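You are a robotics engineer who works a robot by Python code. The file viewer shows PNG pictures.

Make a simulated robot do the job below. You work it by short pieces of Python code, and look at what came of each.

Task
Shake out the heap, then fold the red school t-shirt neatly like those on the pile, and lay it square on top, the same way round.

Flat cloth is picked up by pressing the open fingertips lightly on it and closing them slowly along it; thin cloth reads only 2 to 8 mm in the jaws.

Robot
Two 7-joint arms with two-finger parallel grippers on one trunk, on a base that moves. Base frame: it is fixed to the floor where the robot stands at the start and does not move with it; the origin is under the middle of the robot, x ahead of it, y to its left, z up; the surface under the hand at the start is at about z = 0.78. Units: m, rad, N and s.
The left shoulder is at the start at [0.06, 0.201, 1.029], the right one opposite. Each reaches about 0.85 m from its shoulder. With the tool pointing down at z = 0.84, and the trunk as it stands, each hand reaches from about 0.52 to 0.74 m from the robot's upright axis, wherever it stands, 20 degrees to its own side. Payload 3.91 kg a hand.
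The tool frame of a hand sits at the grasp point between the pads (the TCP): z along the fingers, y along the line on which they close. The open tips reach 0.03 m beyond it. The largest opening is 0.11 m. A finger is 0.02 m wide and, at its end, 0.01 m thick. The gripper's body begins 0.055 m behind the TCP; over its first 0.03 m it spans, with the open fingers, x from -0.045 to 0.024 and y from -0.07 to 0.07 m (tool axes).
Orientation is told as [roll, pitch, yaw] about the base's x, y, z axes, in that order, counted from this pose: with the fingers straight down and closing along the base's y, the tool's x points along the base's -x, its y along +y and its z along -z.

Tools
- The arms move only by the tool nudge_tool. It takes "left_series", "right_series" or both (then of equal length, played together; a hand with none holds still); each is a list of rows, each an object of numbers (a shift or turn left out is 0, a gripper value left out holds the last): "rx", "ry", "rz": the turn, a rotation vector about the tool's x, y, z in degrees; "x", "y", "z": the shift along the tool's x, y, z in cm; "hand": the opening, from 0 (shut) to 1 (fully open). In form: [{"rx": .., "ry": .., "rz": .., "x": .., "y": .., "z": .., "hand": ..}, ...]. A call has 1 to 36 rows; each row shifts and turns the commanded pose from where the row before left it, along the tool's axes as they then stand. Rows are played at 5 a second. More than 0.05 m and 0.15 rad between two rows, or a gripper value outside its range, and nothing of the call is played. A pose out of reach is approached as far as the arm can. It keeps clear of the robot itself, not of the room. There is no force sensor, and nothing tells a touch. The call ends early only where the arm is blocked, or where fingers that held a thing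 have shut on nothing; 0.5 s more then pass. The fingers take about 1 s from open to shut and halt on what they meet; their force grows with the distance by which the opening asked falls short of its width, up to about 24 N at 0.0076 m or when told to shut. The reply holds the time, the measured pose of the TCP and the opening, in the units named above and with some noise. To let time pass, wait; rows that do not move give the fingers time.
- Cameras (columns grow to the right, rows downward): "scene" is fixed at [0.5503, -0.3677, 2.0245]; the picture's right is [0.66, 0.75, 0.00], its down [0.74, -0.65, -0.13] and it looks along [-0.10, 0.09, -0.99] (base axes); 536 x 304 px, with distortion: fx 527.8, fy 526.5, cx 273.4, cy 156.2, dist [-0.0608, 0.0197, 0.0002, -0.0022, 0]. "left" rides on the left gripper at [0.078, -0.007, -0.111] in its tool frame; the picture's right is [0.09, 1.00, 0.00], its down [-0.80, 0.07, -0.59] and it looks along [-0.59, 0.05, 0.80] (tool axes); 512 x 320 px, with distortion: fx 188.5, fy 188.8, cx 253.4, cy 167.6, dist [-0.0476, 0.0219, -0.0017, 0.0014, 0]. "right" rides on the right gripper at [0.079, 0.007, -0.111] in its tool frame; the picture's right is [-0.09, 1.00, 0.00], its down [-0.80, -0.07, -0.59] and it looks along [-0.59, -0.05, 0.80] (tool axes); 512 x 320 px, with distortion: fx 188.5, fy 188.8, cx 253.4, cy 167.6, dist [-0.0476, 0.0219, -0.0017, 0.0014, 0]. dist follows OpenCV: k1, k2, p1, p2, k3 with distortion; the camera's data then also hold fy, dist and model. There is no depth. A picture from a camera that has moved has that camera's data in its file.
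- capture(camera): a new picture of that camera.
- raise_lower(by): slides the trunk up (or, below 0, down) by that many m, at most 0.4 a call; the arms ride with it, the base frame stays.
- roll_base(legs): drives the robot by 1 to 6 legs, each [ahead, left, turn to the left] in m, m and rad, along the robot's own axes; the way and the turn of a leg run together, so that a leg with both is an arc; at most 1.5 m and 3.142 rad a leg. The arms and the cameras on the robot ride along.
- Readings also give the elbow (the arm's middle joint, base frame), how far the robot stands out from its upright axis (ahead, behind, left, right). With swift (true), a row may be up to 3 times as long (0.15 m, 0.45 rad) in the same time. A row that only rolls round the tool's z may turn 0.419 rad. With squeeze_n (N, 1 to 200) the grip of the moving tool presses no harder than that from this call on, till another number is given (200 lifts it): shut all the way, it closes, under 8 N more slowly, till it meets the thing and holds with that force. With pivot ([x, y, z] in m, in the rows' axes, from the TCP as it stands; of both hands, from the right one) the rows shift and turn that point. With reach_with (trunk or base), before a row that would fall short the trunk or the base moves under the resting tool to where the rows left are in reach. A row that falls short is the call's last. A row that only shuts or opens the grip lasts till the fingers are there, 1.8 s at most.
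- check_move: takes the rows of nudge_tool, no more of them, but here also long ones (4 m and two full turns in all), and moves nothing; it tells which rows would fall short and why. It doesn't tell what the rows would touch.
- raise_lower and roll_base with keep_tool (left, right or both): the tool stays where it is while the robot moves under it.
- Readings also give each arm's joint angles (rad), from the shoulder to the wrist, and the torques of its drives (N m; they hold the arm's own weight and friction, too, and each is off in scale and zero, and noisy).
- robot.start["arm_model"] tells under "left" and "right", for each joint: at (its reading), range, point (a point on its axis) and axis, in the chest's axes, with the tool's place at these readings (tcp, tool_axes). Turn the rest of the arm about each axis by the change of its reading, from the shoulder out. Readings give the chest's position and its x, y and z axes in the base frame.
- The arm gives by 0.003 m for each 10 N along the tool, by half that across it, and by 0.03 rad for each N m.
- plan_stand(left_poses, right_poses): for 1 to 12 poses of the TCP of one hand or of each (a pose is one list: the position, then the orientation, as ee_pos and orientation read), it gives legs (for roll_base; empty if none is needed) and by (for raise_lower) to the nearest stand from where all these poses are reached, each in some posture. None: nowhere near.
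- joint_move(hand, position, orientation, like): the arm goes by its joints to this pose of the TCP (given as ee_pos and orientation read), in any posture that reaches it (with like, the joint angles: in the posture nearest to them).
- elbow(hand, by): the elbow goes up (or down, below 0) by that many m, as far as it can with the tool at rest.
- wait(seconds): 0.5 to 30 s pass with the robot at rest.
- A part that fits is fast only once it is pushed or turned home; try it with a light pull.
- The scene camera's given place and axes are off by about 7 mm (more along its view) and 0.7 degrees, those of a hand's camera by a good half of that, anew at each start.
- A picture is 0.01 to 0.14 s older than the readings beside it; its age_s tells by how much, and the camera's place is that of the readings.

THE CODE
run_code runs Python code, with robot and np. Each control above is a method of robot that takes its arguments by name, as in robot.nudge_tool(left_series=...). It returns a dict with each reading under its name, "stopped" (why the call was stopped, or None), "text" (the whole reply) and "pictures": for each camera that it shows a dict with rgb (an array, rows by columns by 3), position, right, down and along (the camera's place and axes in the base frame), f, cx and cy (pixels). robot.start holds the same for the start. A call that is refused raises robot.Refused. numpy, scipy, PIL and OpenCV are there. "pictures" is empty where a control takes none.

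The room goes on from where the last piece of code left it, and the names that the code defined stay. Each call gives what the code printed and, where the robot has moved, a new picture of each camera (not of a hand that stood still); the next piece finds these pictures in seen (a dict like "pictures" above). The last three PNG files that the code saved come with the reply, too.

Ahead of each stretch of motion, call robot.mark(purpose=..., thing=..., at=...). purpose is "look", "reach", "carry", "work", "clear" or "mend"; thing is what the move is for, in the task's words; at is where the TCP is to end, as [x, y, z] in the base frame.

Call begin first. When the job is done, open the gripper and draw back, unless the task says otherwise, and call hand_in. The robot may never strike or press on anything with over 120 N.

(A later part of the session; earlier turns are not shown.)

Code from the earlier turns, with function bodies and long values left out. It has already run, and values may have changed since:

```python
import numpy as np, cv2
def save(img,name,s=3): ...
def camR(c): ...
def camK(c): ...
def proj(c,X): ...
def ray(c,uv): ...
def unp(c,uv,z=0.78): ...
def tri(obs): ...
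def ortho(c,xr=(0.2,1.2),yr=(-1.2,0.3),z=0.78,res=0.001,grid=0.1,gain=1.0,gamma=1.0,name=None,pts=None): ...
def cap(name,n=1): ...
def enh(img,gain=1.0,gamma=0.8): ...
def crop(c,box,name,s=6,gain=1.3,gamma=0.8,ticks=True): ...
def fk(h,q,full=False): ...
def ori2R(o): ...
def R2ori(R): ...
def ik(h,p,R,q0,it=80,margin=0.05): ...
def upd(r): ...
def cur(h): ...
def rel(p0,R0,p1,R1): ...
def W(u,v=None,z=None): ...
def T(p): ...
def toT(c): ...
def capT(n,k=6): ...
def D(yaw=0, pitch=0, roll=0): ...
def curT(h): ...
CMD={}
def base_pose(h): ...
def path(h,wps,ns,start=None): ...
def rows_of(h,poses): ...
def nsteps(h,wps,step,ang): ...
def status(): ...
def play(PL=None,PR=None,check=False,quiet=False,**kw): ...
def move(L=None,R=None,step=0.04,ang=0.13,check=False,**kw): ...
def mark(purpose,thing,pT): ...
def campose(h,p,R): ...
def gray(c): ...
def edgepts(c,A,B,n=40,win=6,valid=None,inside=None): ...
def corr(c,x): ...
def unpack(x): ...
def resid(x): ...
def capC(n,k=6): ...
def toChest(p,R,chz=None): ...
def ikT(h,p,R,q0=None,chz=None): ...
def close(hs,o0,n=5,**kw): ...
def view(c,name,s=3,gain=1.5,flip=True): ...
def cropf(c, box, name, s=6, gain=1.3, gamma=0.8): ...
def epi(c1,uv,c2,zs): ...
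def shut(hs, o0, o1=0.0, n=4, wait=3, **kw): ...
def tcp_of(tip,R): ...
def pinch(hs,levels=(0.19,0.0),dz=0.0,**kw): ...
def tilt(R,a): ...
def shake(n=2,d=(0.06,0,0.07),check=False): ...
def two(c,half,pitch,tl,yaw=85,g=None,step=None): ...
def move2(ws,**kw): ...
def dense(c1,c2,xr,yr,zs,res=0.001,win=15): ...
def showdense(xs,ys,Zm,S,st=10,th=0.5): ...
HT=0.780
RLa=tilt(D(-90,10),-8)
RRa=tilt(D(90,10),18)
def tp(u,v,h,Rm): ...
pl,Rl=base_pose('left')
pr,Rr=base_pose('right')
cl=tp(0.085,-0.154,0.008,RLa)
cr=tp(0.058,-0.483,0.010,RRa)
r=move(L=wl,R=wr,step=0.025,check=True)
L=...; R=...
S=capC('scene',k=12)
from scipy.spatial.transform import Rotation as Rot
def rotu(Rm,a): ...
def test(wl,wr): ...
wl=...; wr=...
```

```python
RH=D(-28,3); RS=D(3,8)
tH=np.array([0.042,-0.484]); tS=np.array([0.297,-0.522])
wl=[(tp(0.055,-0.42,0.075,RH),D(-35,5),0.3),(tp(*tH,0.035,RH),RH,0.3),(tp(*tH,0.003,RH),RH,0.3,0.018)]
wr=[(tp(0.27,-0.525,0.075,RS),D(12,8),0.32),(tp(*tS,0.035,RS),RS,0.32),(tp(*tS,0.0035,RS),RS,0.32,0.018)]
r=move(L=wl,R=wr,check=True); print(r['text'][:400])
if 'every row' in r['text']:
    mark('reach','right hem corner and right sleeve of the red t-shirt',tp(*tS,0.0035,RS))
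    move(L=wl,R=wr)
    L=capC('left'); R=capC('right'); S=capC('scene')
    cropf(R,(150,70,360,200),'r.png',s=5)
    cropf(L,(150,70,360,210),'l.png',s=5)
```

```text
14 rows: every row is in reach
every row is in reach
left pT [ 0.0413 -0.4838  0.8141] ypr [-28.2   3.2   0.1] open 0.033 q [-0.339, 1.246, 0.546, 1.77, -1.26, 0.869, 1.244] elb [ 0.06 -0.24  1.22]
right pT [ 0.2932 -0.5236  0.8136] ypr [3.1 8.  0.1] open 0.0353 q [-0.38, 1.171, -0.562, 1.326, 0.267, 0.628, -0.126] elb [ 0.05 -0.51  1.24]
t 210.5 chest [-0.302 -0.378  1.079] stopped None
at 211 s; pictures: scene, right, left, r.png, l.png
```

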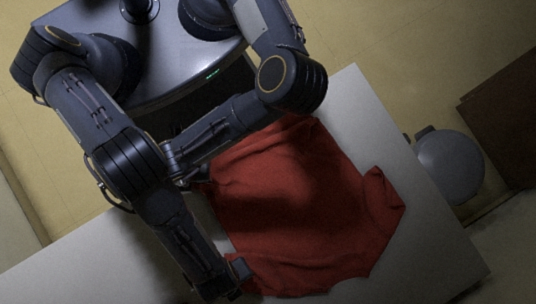

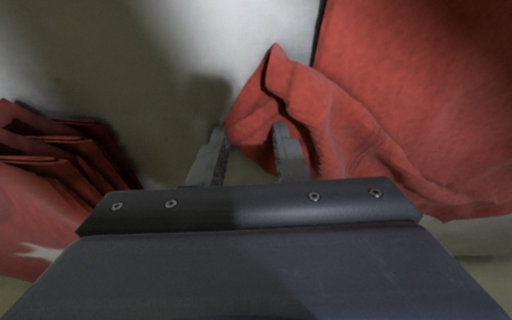

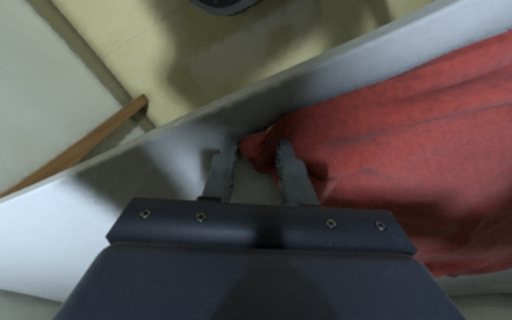

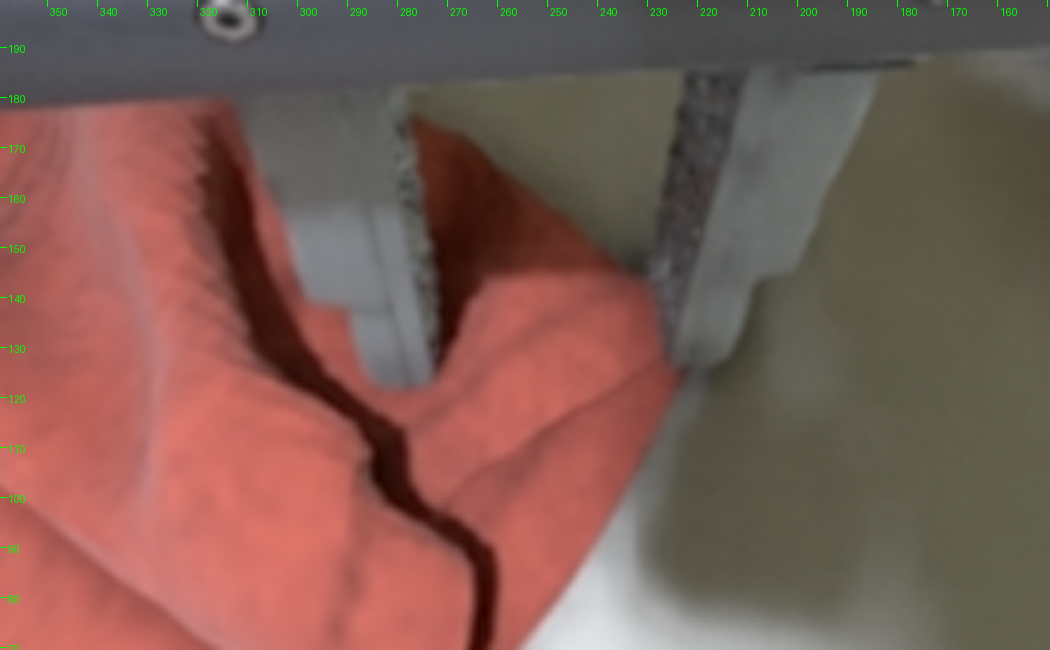

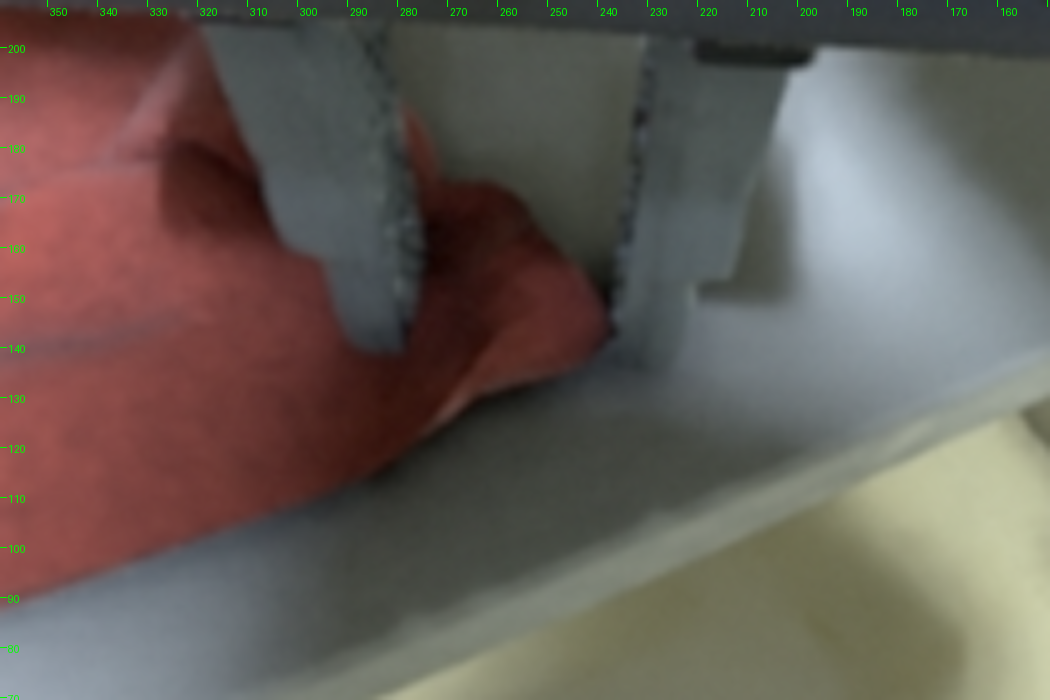

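```python
mark('work','right side of the red t-shirt (fold it in)',tp(0.297,-0.30,0.025,RS))
pinch(['left','right'],(0.15,0.0),dz=0.0)
L=capC('left'); R=capC('right'); S=capC('scene')
ortho(S,xr=(-0.05,0.6),yr=(-0.7,0.0),z=HT+0.004,res=0.0007,grid=0.05,gain=1.5,name='o.png')
view(L,'l.png',s=2); view(R,'r.png',s=2)
```

```text
left pT [ 0.0418 -0.484   0.8144] ypr [-27.9   3.3   0.2] open 0.0063 q [-0.342, 1.244, 0.545, 1.77, -1.26, 0.871, 1.25] elb [ 0.06 -0.24  1.22]
right pT [ 0.293  -0.5237  0.8136] ypr [3.1 7.7 0.1] open 0.0033 q [-0.38, 1.171, -0.564, 1.323, 0.267, 0.639, -0.122] elb [ 0.05 -0.51  1.24]
t 216.8 chest [-0.301 -0.378  1.078] stopped None
at 217 s; pictures: scene, right, left, o.png, l.png, r.png
```

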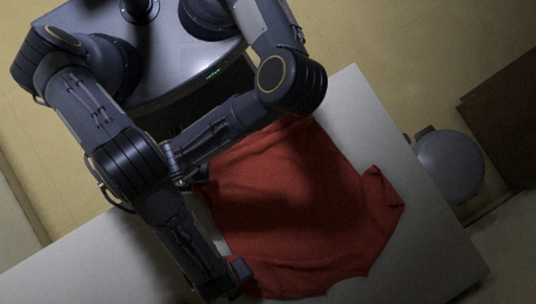

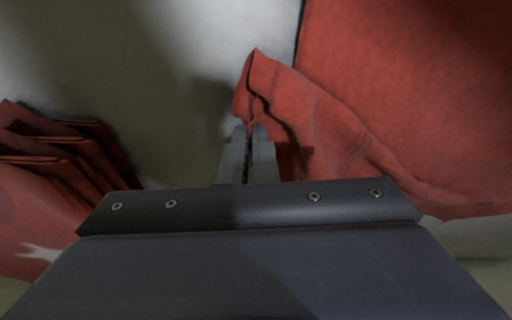

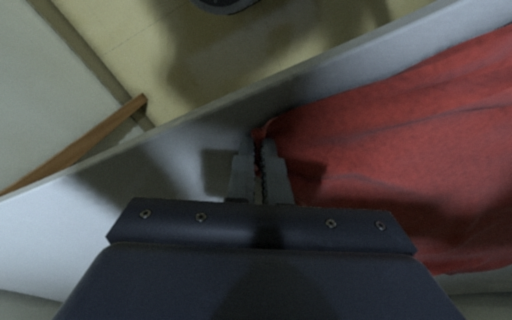

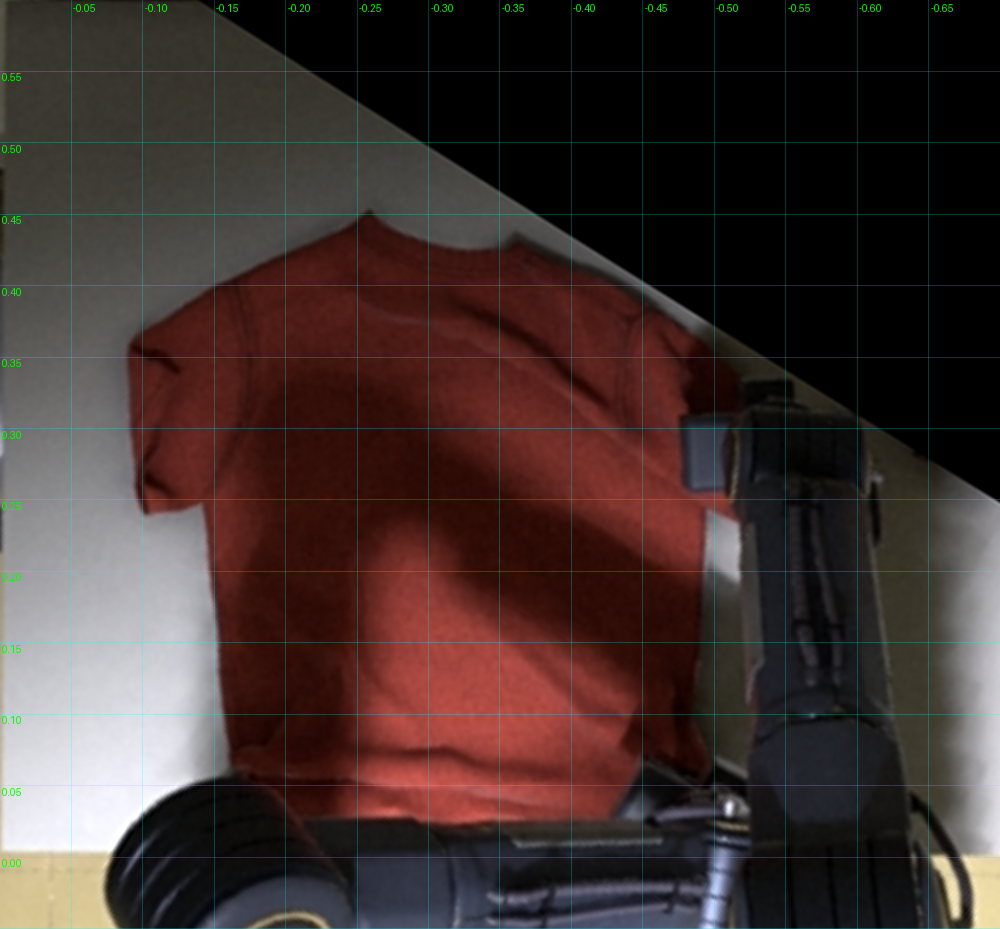

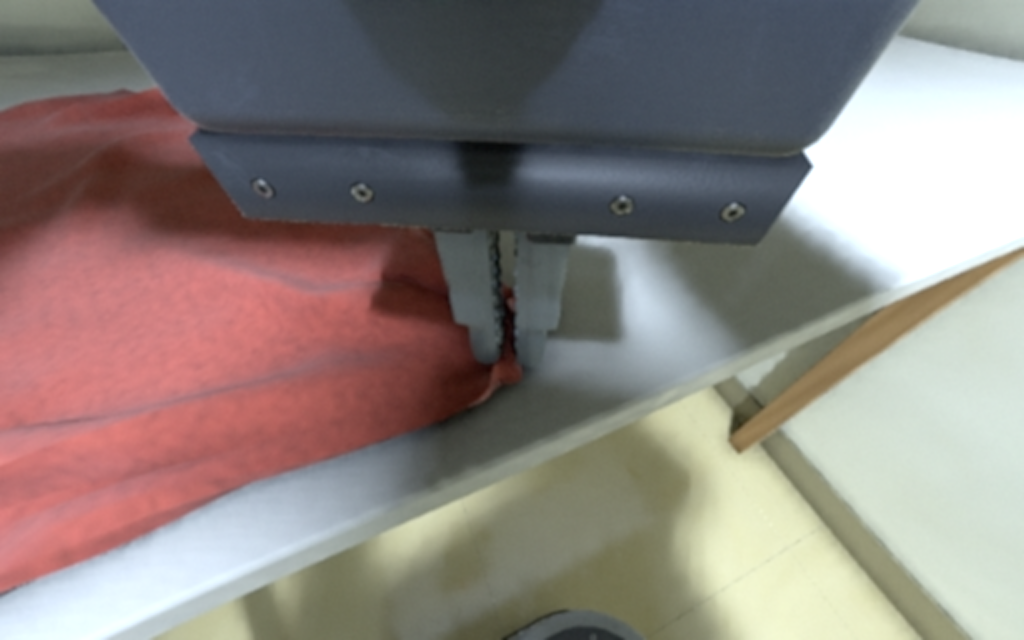

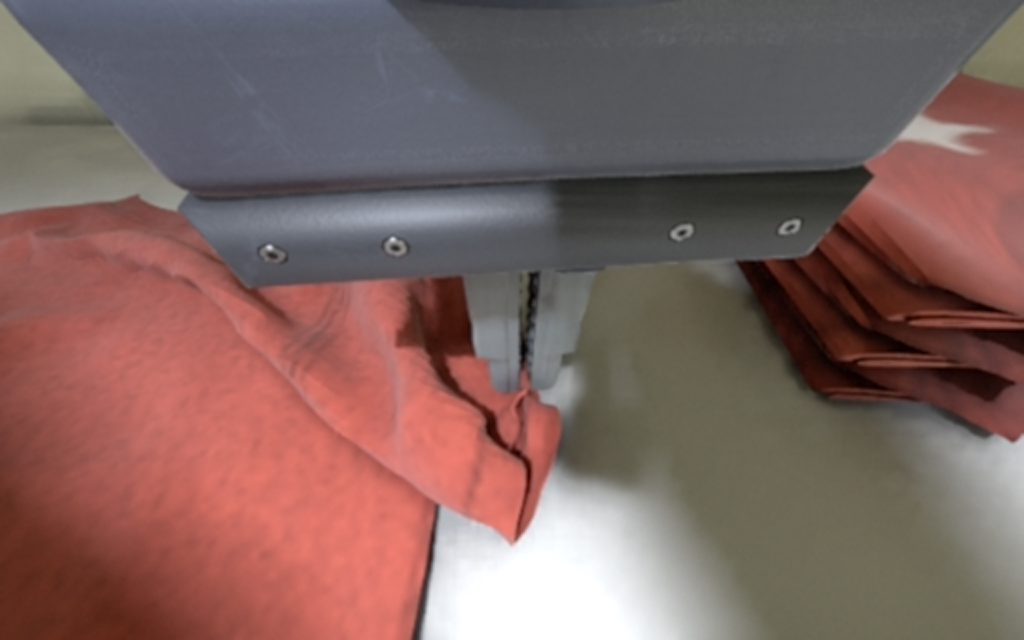

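```python
def slerp(R0,R1,t): return Rot.from_rotvec(t*Rot.from_matrix(R1@R0.T).as_rotvec()).as_matrix()@R0
def arc(t0,t1,h0,h1,hm,R0,R1,n=12,ue=1.0):
    out=[]
    for k in range(1,n+1):
        s=k/n; ph=np.pi*s; f=(1-np.cos(ph))/2
        fu=min(1,s*ue)
        u=t0[0]+(t1[0]-t0[0])*fu; v=t0[1]+(t1[1]-t0[1])*f
        hh=h0+(h1-h0)*s+hm*np.sin(ph)
        Rm=slerp(R0,R1,s)
        out.append((tp(u,v,hh,Rm),Rm))
    return out
RH1=rotu(D(-28,3),-32); RS1=rotu(D(10,18),-28)
wl=arc(tH,(0.028,-0.379),0.004,0.026,0.036,RH,RH1,ue=2.5)
wr=arc(tS,(0.302,-0.313),0.004,0.028,0.075,RS,RS1,ue=2.5)
r=move(L=wl,R=wr,check=True); print(r['text'][:400])
if 'every row' in r['text']:
    move(L=wl,R=wr)
    L=capC('left'); R=capC('right'); S=capC('scene')
    ortho(S,xr=(-0.05,0.6),yr=(-0.7,0.0),z=HT+0.008,res=0.0007,grid=0.05,gain=1.5,name='o.png')
    view(L,'l.png',s=2); view(R,'r.png',s=2)
```

```text
12 rows: every row is in reach
every row is in reach
left pT [ 0.0274 -0.3623  0.8318] ypr [-22.9  17.1 -29.3] open 0.0053 q [0.332, 0.997, 0.553, 2.251, -1.897, 0.237, 1.393] elb [ 0.02 -0.03  1.22]
right pT [ 0.2938 -0.3017  0.8332] ypr [ 17.3  11.1 -27.9] open 0.0033 q [-0.881, 1.625, -0.824, 0.819, 0.07, 1.044, 0.421] elb [-0.03 -0.33  1.15]
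t 219.8 chest [-0.301 -0.376  1.079] stopped None
at 220 s; pictures: scene, right, left, o.png, l.png, r.png
```

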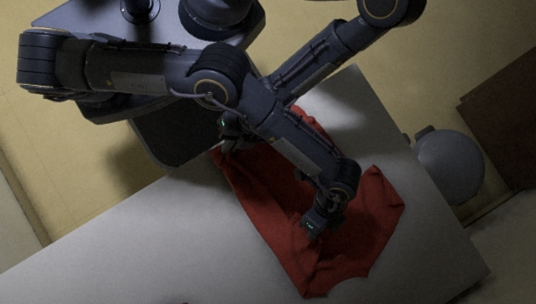

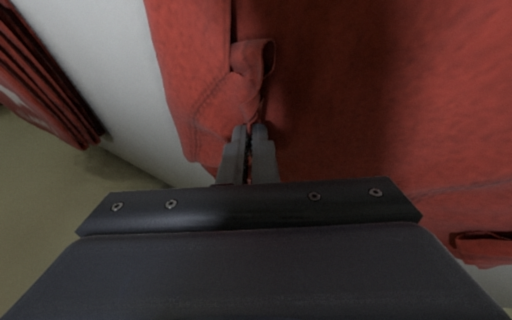

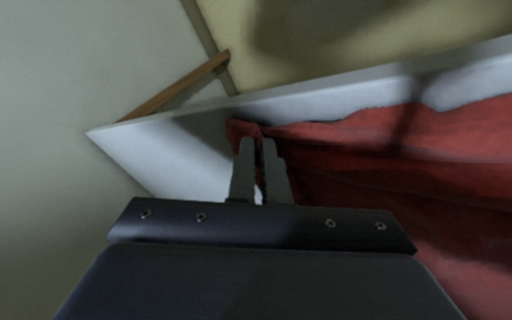

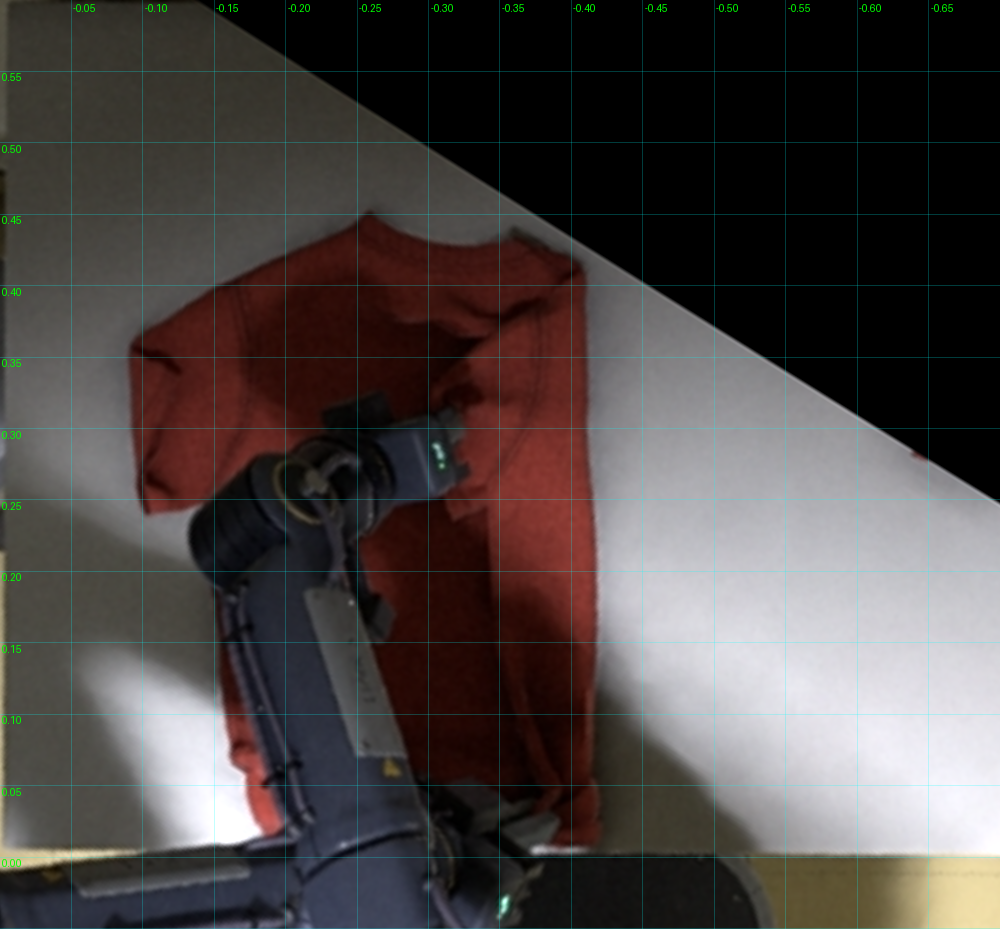

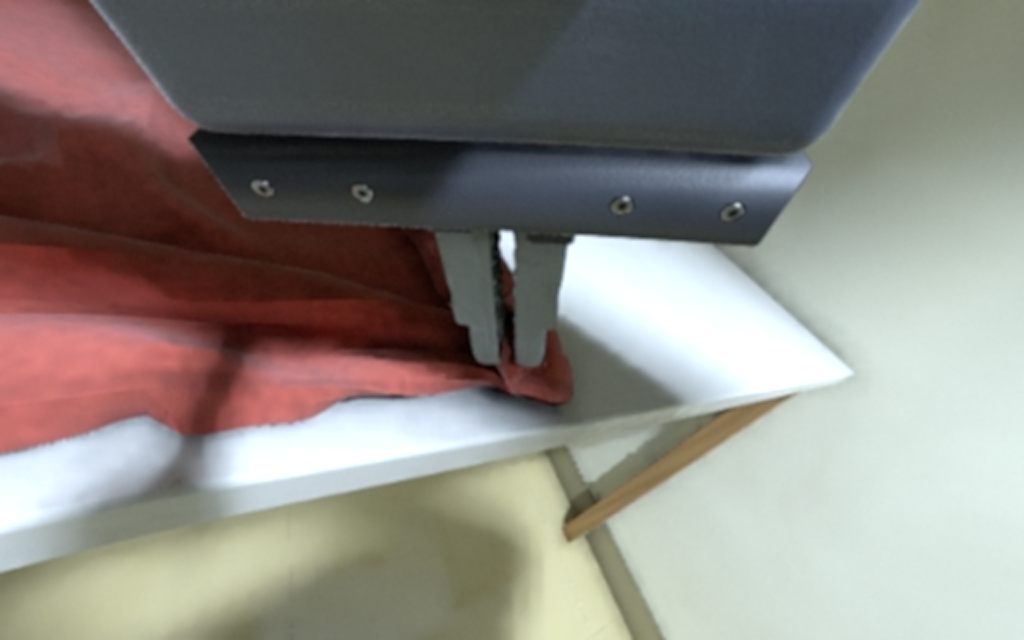

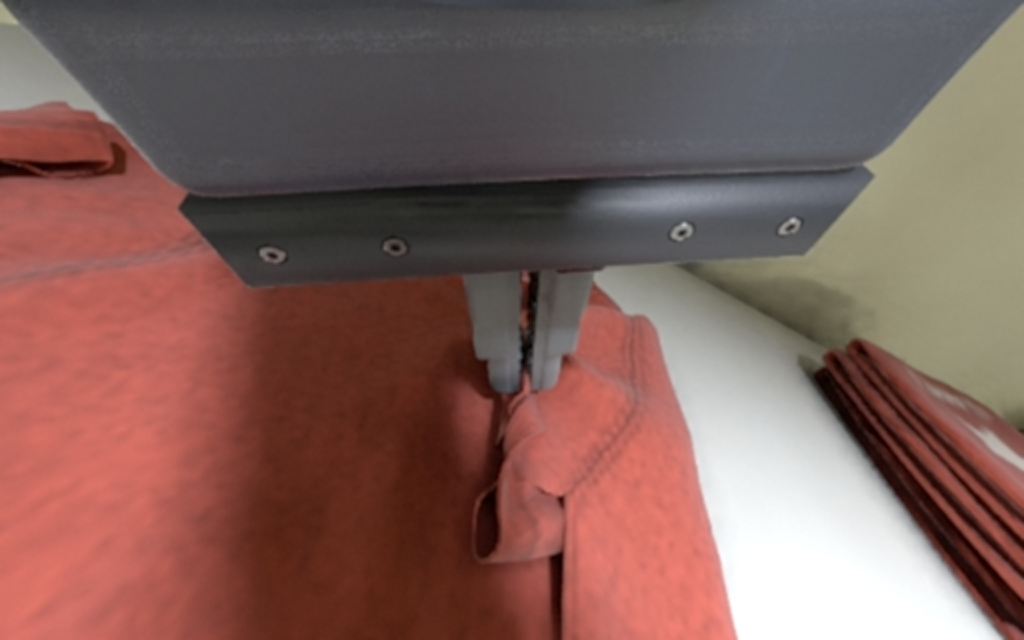

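```python
a=tp(0.028,-0.378,0.018,RH1); b=tp(0.302,-0.310,0.022,RS1)
move(L=[(a,RH1)],R=[(b,RS1)],quiet=True)
mark('clear','right side of the red t-shirt',np.array([0.28,-0.27,0.90]))
move(L=[(a+[0,0.004,0.003],RH1,0.22)],R=[(b+[0,0.004,0.003],RS1,0.22)],quiet=True)
wl=[(a+[0,0.025,0.025],RH1,0.3),(np.array([0.09,-0.20,0.91]),D(-40,10),0.32)]
wr=[(b+[0,0.025,0.025],RS1,0.3),(np.array([0.20,-0.36,0.93]),D(30,12),0.32)]
r=move(L=wl,R=wr,step=0.03,check=True); print(r['text'][:400])
if 'every row' in r['text']:
    move(L=wl,R=wr,step=0.03)
    L=capC('left'); R=capC('right'); S=capC('scene')
    ortho(S,xr=(-0.05,0.6),yr=(-0.7,0.0),z=HT+0.008,res=0.0007,grid=0.05,gain=1.5,name='o.png')
    view(L,'l.png',s=2); view(R,'r.png',s=2)
```

```text
8 rows: every row is in reach
every row is in reach
left pT [ 0.0902 -0.2002  0.9093] ypr [-40.2   9.8  -0.2] open 0.0353 q [-0.773, 0.665, -0.904, 2.157, -2.52, -0.473, 1.888] elb [-0.09 -0.22  1.38]
right pT [ 0.2005 -0.3609  0.9301] ypr [30.  12.   0.1] open 0.0356 q [-0.81, 0.922, -0.52, 1.6, 0.183, 0.644, -0.213] elb [-0.06 -0.46  1.34]
t 224.0 chest [-0.302 -0.377  1.078] stopped None
at 224 s; pictures: scene, right, left, o.png, l.png, r.png
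```

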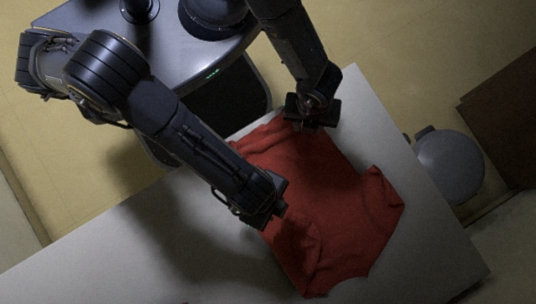

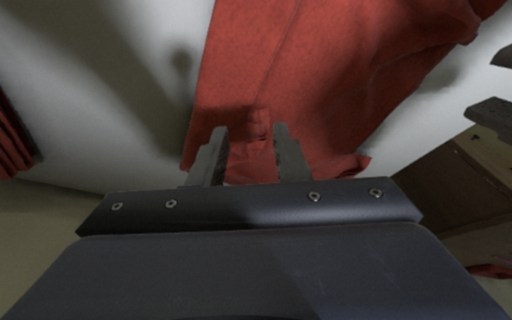

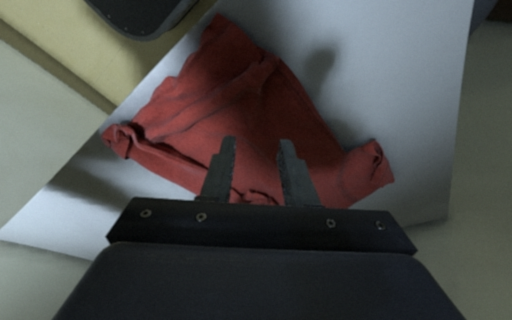

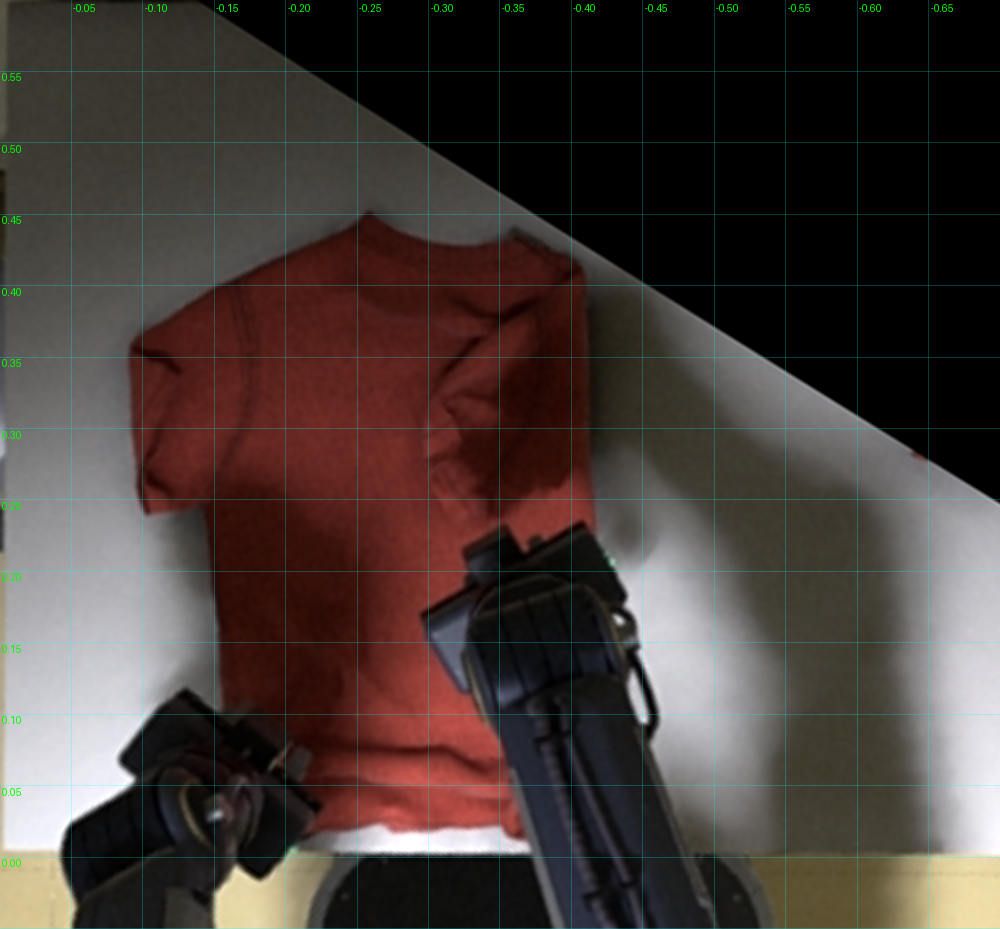

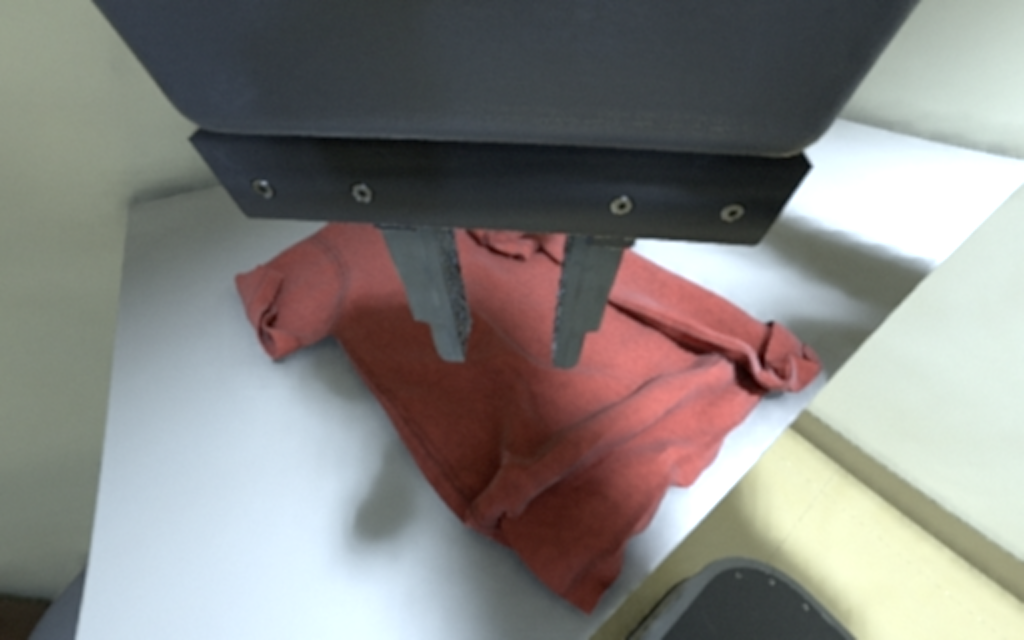

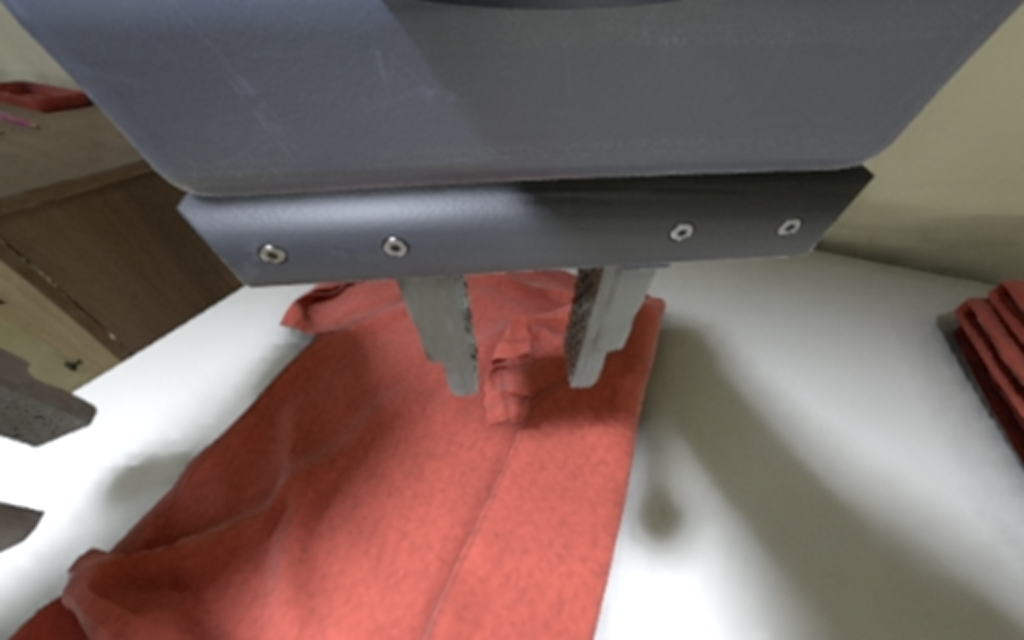

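```python
cropf(L,(80,100,190,190),'l.png',s=9,gain=1.3)
ortho(L,xr=(-0.02,0.40),yr=(-0.46,-0.04),z=HT+0.008,res=0.0004,grid=0.05,gain=1.4,name='o.png')
cropf(L,(320,125,410,205),'r.png',s=10,gain=1.4)
print(np.round(robot.start['arm_model']['left']['range'],2).tolist())
print(np.round(robot.start['arm_model']['right']['range'],2).tolist())
```

```text
[[-2.25, 2.25], [-1.47, 2.06], [-2.57, 2.57], [0.03, 2.65], [-2.86, 2.86], [-2.01, 2.01], [-3.0, 3.0]]
[[-2.25, 2.25], [-1.47, 2.06], [-2.57, 2.57], [0.03, 2.65], [-2.86, 2.86], [-2.01, 2.01], [-3.0, 3.0]]
at 224 s; pictures: l.png, o.png, r.png
```

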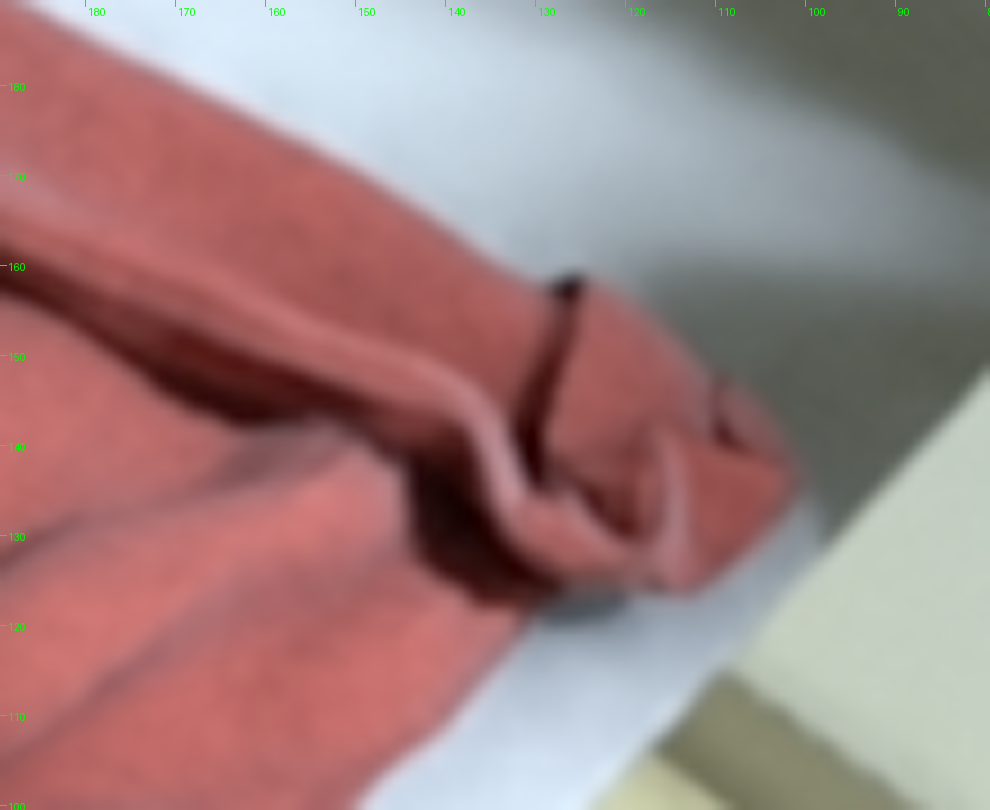

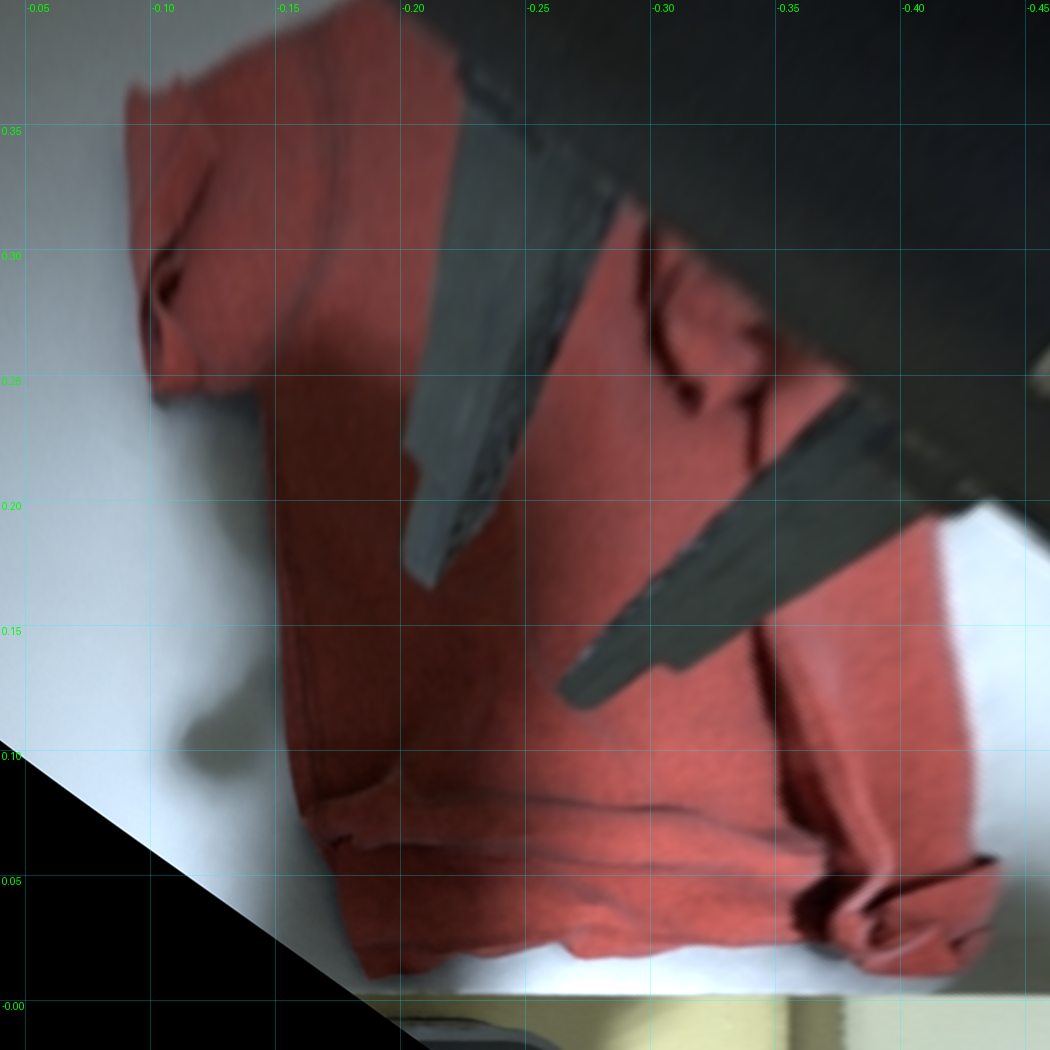

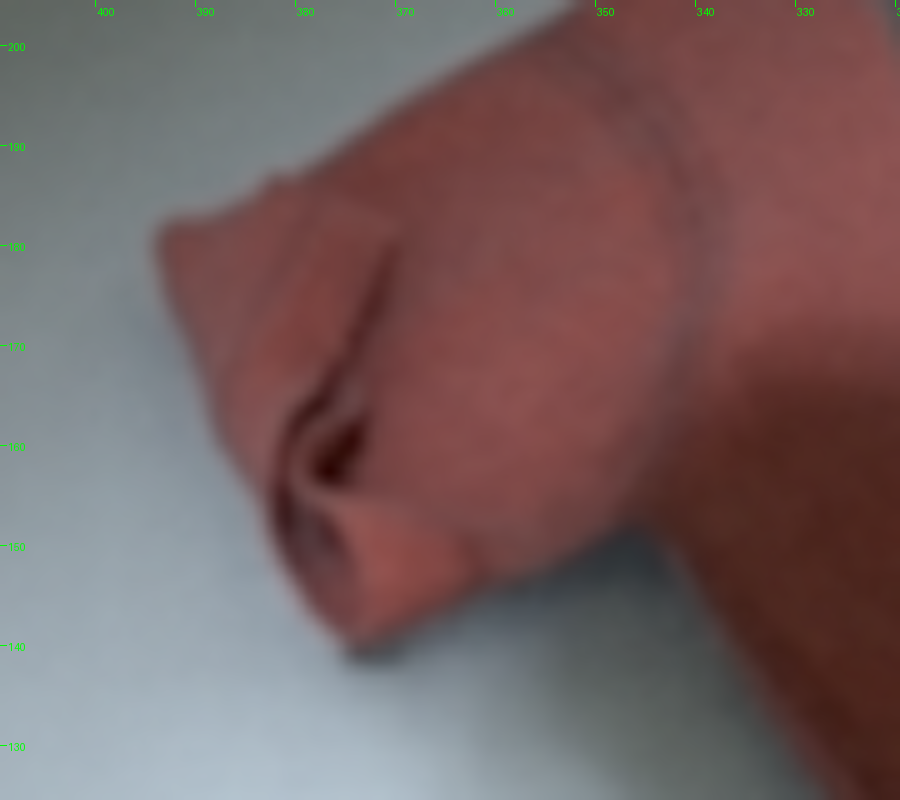

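```python
wl=[(np.array([0.30,-0.11,0.90]),D(-8,10),0.32)]
wr=[(np.array([0.075,-0.345,0.915]),D(30,0),0.32)]
r=move(L=wl,R=wr,check=True); print(r['text'][:400])
if 'every row' in r['text']:
    mark('reach','left sleeve and left hem corner of the red t-shirt',np.array([0.33,-0.105,0.815]))
    move(L=wl,R=wr)
    L=capC('left'); R=capC('right'); S=capC('scene')
    view(L,'l.png',s=2); view(R,'r.png',s=2)
    ortho(R,xr=(-0.02,0.16),yr=(-0.47,-0.22),z=HT+0.012,res=0.00025,grid=0.02,gain=1.5,name='o.png')
```

```text
6 rows: every row is in reach
every row is in reach
left pT [ 0.3001 -0.1104  0.8984] ypr [-8.2 10.1  0. ] open 0.0353 q [-0.417, 1.098, -1.016, 1.33, -2.386, -0.885, 2.398] elb [ 0.03 -0.24  1.26]
right pT [ 0.0752 -0.3457  0.9153] ypr [30.2  0.1 -0.1] open 0.0356 q [-1.042, 0.89, -0.545, 1.84, 0.201, 0.714, -0.059] elb [-0.11 -0.44  1.36]
t 225.8 chest [-0.301 -0.377  1.078] stopped None
at 226 s; pictures: scene, right, left, l.png, r.png, o.png
```

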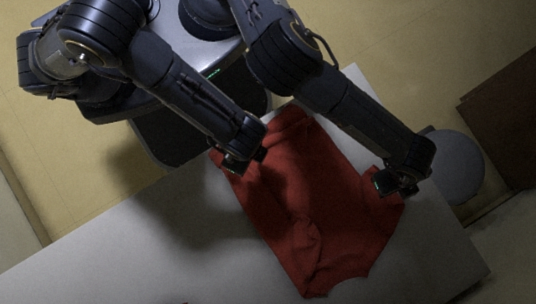

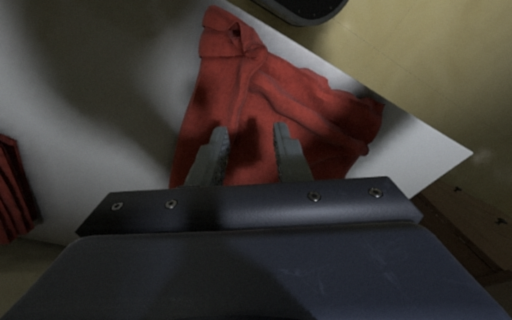

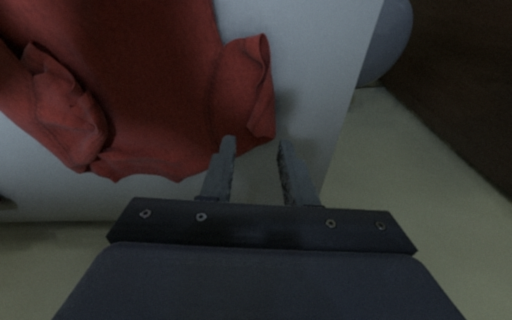

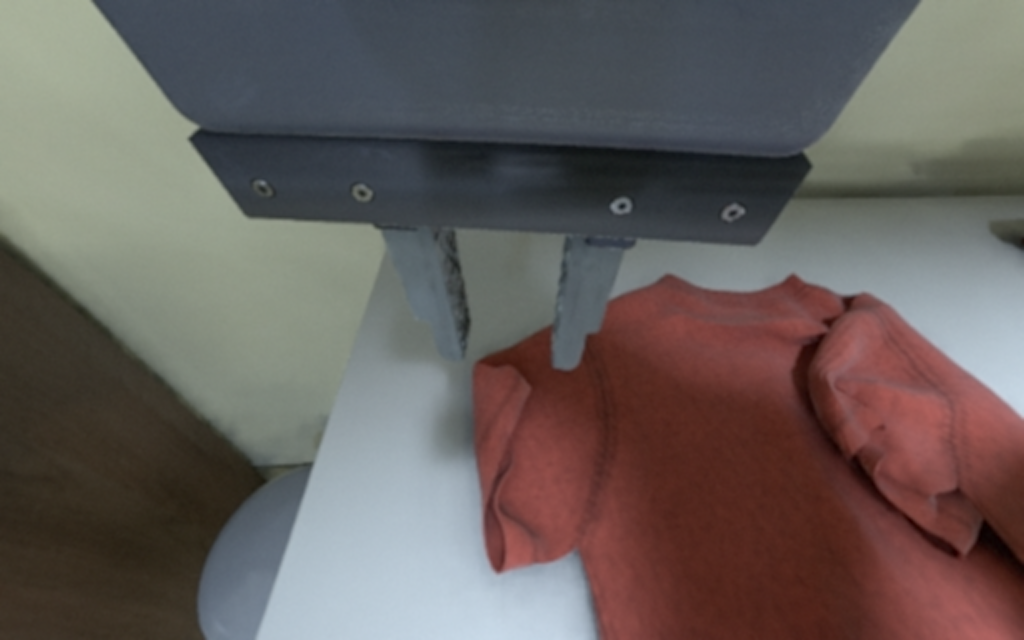

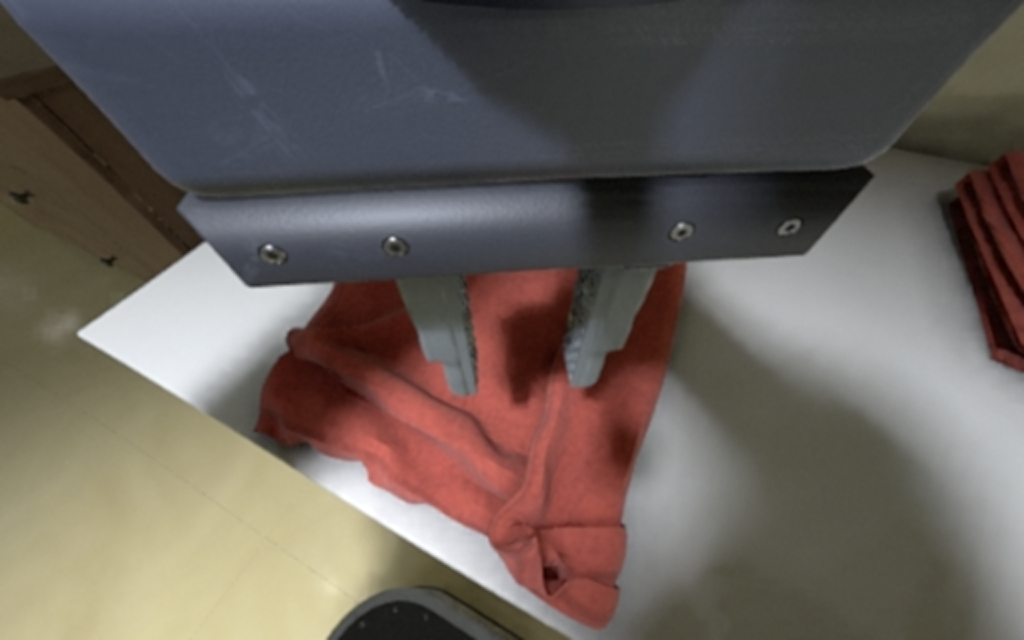

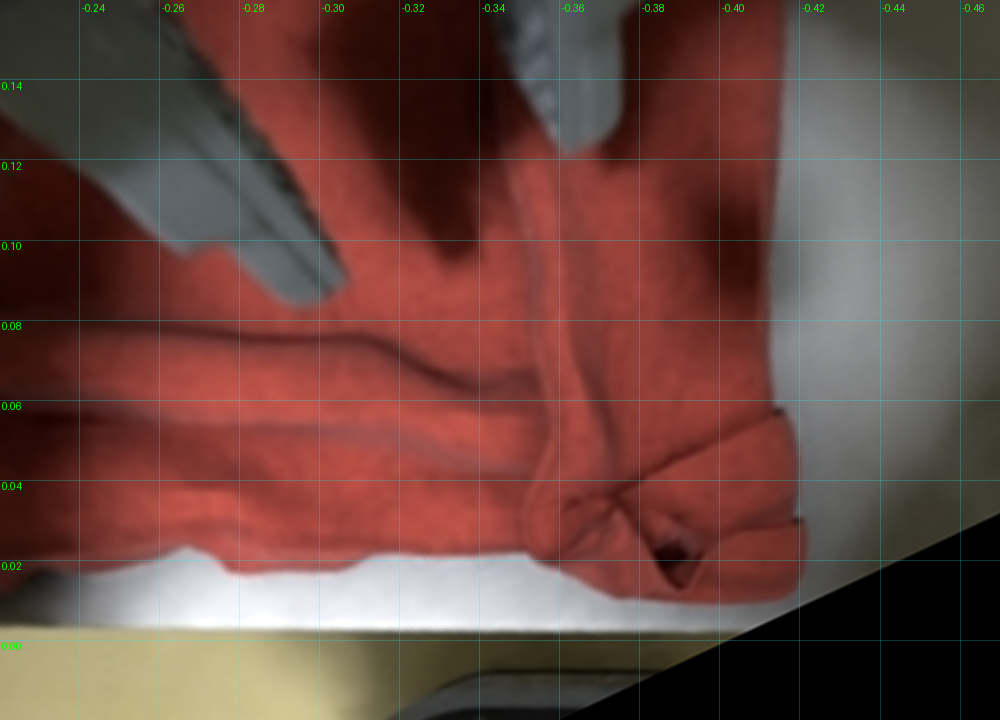

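```python
ortho(L,xr=(0.2,0.48),yr=(-0.44,-0.06),z=HT+0.012,res=0.0004,grid=0.02,gain=1.8,name='l.png')
ortho(S,xr=(0.2,0.48),yr=(-0.44,-0.06),z=HT+0.012,res=0.0004,grid=0.02,gain=2.2,name='o.png')
res=dense(L,S,(0.22,0.44),(-0.42,-0.25),np.arange(HT-0.002,HT+0.04,0.001),res=0.001,win=21)
showdense(*res,st=10,th=0.5)
```

```text
       250  260  270  280  290  300  310  320  330  340  350  360  370  380  390  400  410
0.440    7    .    2    1    1    1    2    2    2    3    4    .    .    .    .    .    .
0.430    7    .    .    1    1    1    1    1    2    3    5    .    .    .    .    .    .
0.420    7    7    .    1    0    1    1    1    2    3    5    .    9    8    .    .    .
0.410    .    .    .    .    1    1    1    1    2    4    .    .    .    .   10    8    .
0.400   13    .   33    .    .    .    .    .    .    .   11   10    8   12   11   10    .
0.390   14    .    .    .    .    .    .    .    .    .   16   11    9   35    .    .   20
0.380   32   32   32    .    .    .    .    .    .    .   18   14   11    9    .   20   20
0.370    3    3    .   34    .    .    .   20   20   20   19   32   14    .    .   20   19
0.360    5    4    4    .    4    3    4    5   20   21   20   33   30    .    .   19   19
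0.350    .    5    5    5    5    7    6    7   14   20   21    .    .    .    .   19   19
0.340   28    .    4    .    .   11   10   10   14   15    .    .    .    .    .   19   19
0.330    2    2    3    .   15   14    .    .   21    .    .    .    .    .    .   19   20
0.320    2    2    .    .   15   15    .    .    .    .    .    .    .    .    .   20   20
0.310    .    .    .   15   15   14    .    .    .    .   27   28   27    .    .    .    .
0.300    .    .    .   15   15   14    .    .    .    .    .   27    .    .    .    .    .
0.290    .    .    .   15   15   15   15   14    .   19   19    .    .    .    .    .    .
0.280    .    .    .   15   15   14   17   16   18   18   19    .    .    .    .    .    .
0.270    .    .    .    .   16   16   17   17   17   16    .    .    .    .    .    .    .
0.260    3    4    4    .   16   16    .   16   15   14    .    .    .    .    .    .    .
0.250    3    3    4    5    .    .    .    .   13   13    .    .    .    .    .    .    .
0.240    .    3    5    7    6    .    .    9   12   32    .    .    .    .    .    .    .
0.230    .    4    4    8    7    5    9    9    .   32    .    .    .    .    .    .    .
at 226 s; pictures: l.png, o.png
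```

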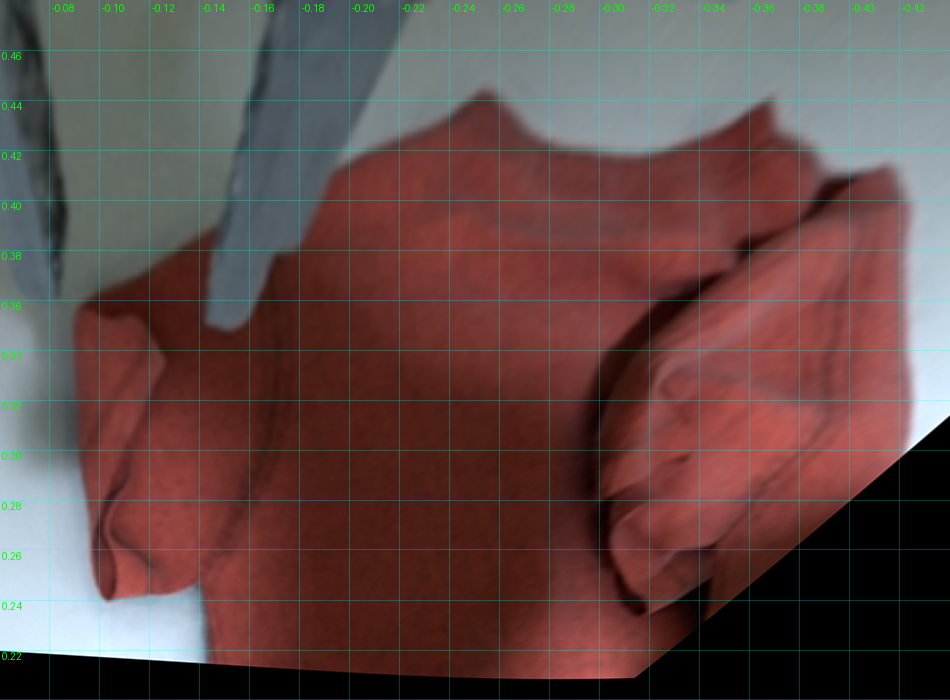

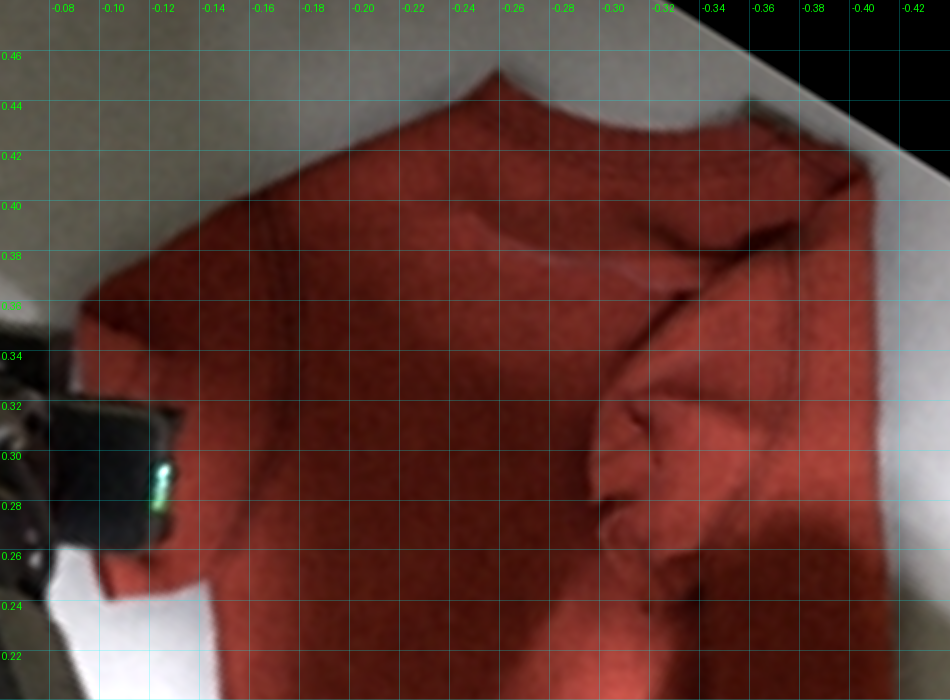

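```python
mark('mend','red t-shirt (hem tucked under: open the flap and lay it out afresh)',np.array([0.30,-0.31,0.82]))
upd(robot.roll_base(legs=[[0.07,0,0]])); CMD.clear(); status()
RLs=D(-65,5); RV=D(12,3)
tLs=np.array([0.403,-0.189]); tV=np.array([0.300,-0.306])
wl=[(tp(*tLs,0.04,RLs),RLs,0.3),(tp(*tLs,0.003,RLs),RLs,0.3,0.02)]
wr=[(tp(*tV,0.05,RV),RV,0.38),(tp(*tV,0.008,RV),RV,0.38,0.02)]
r=move(L=wl,R=wr,check=True); print(r['text'][:600])
r=move(R=wr,check=True); print(r['text'][:600])
```

```text
left pT [ 0.3707 -0.1106  0.8979] ypr [-8.2  9.9 -0.1] open 0.0353 q [-0.417, 1.101, -1.016, 1.325, -2.386, -0.89, 2.402] elb [ 0.1  -0.24  1.26]
right pT [ 0.1456 -0.3456  0.9146] ypr [30.1 -0.2  0. ] open 0.0356 q [-1.038, 0.892, -0.543, 1.836, 0.202, 0.719, -0.059] elb [-0.04 -0.44  1.36]
t 227.2 chest [-0.231 -0.376  1.078] stopped None
11 rows: every row is in reach
every row is in reach
8 rows: every row is in reach
every row is in reach
at 227 s; pictures: scene, right, left
```

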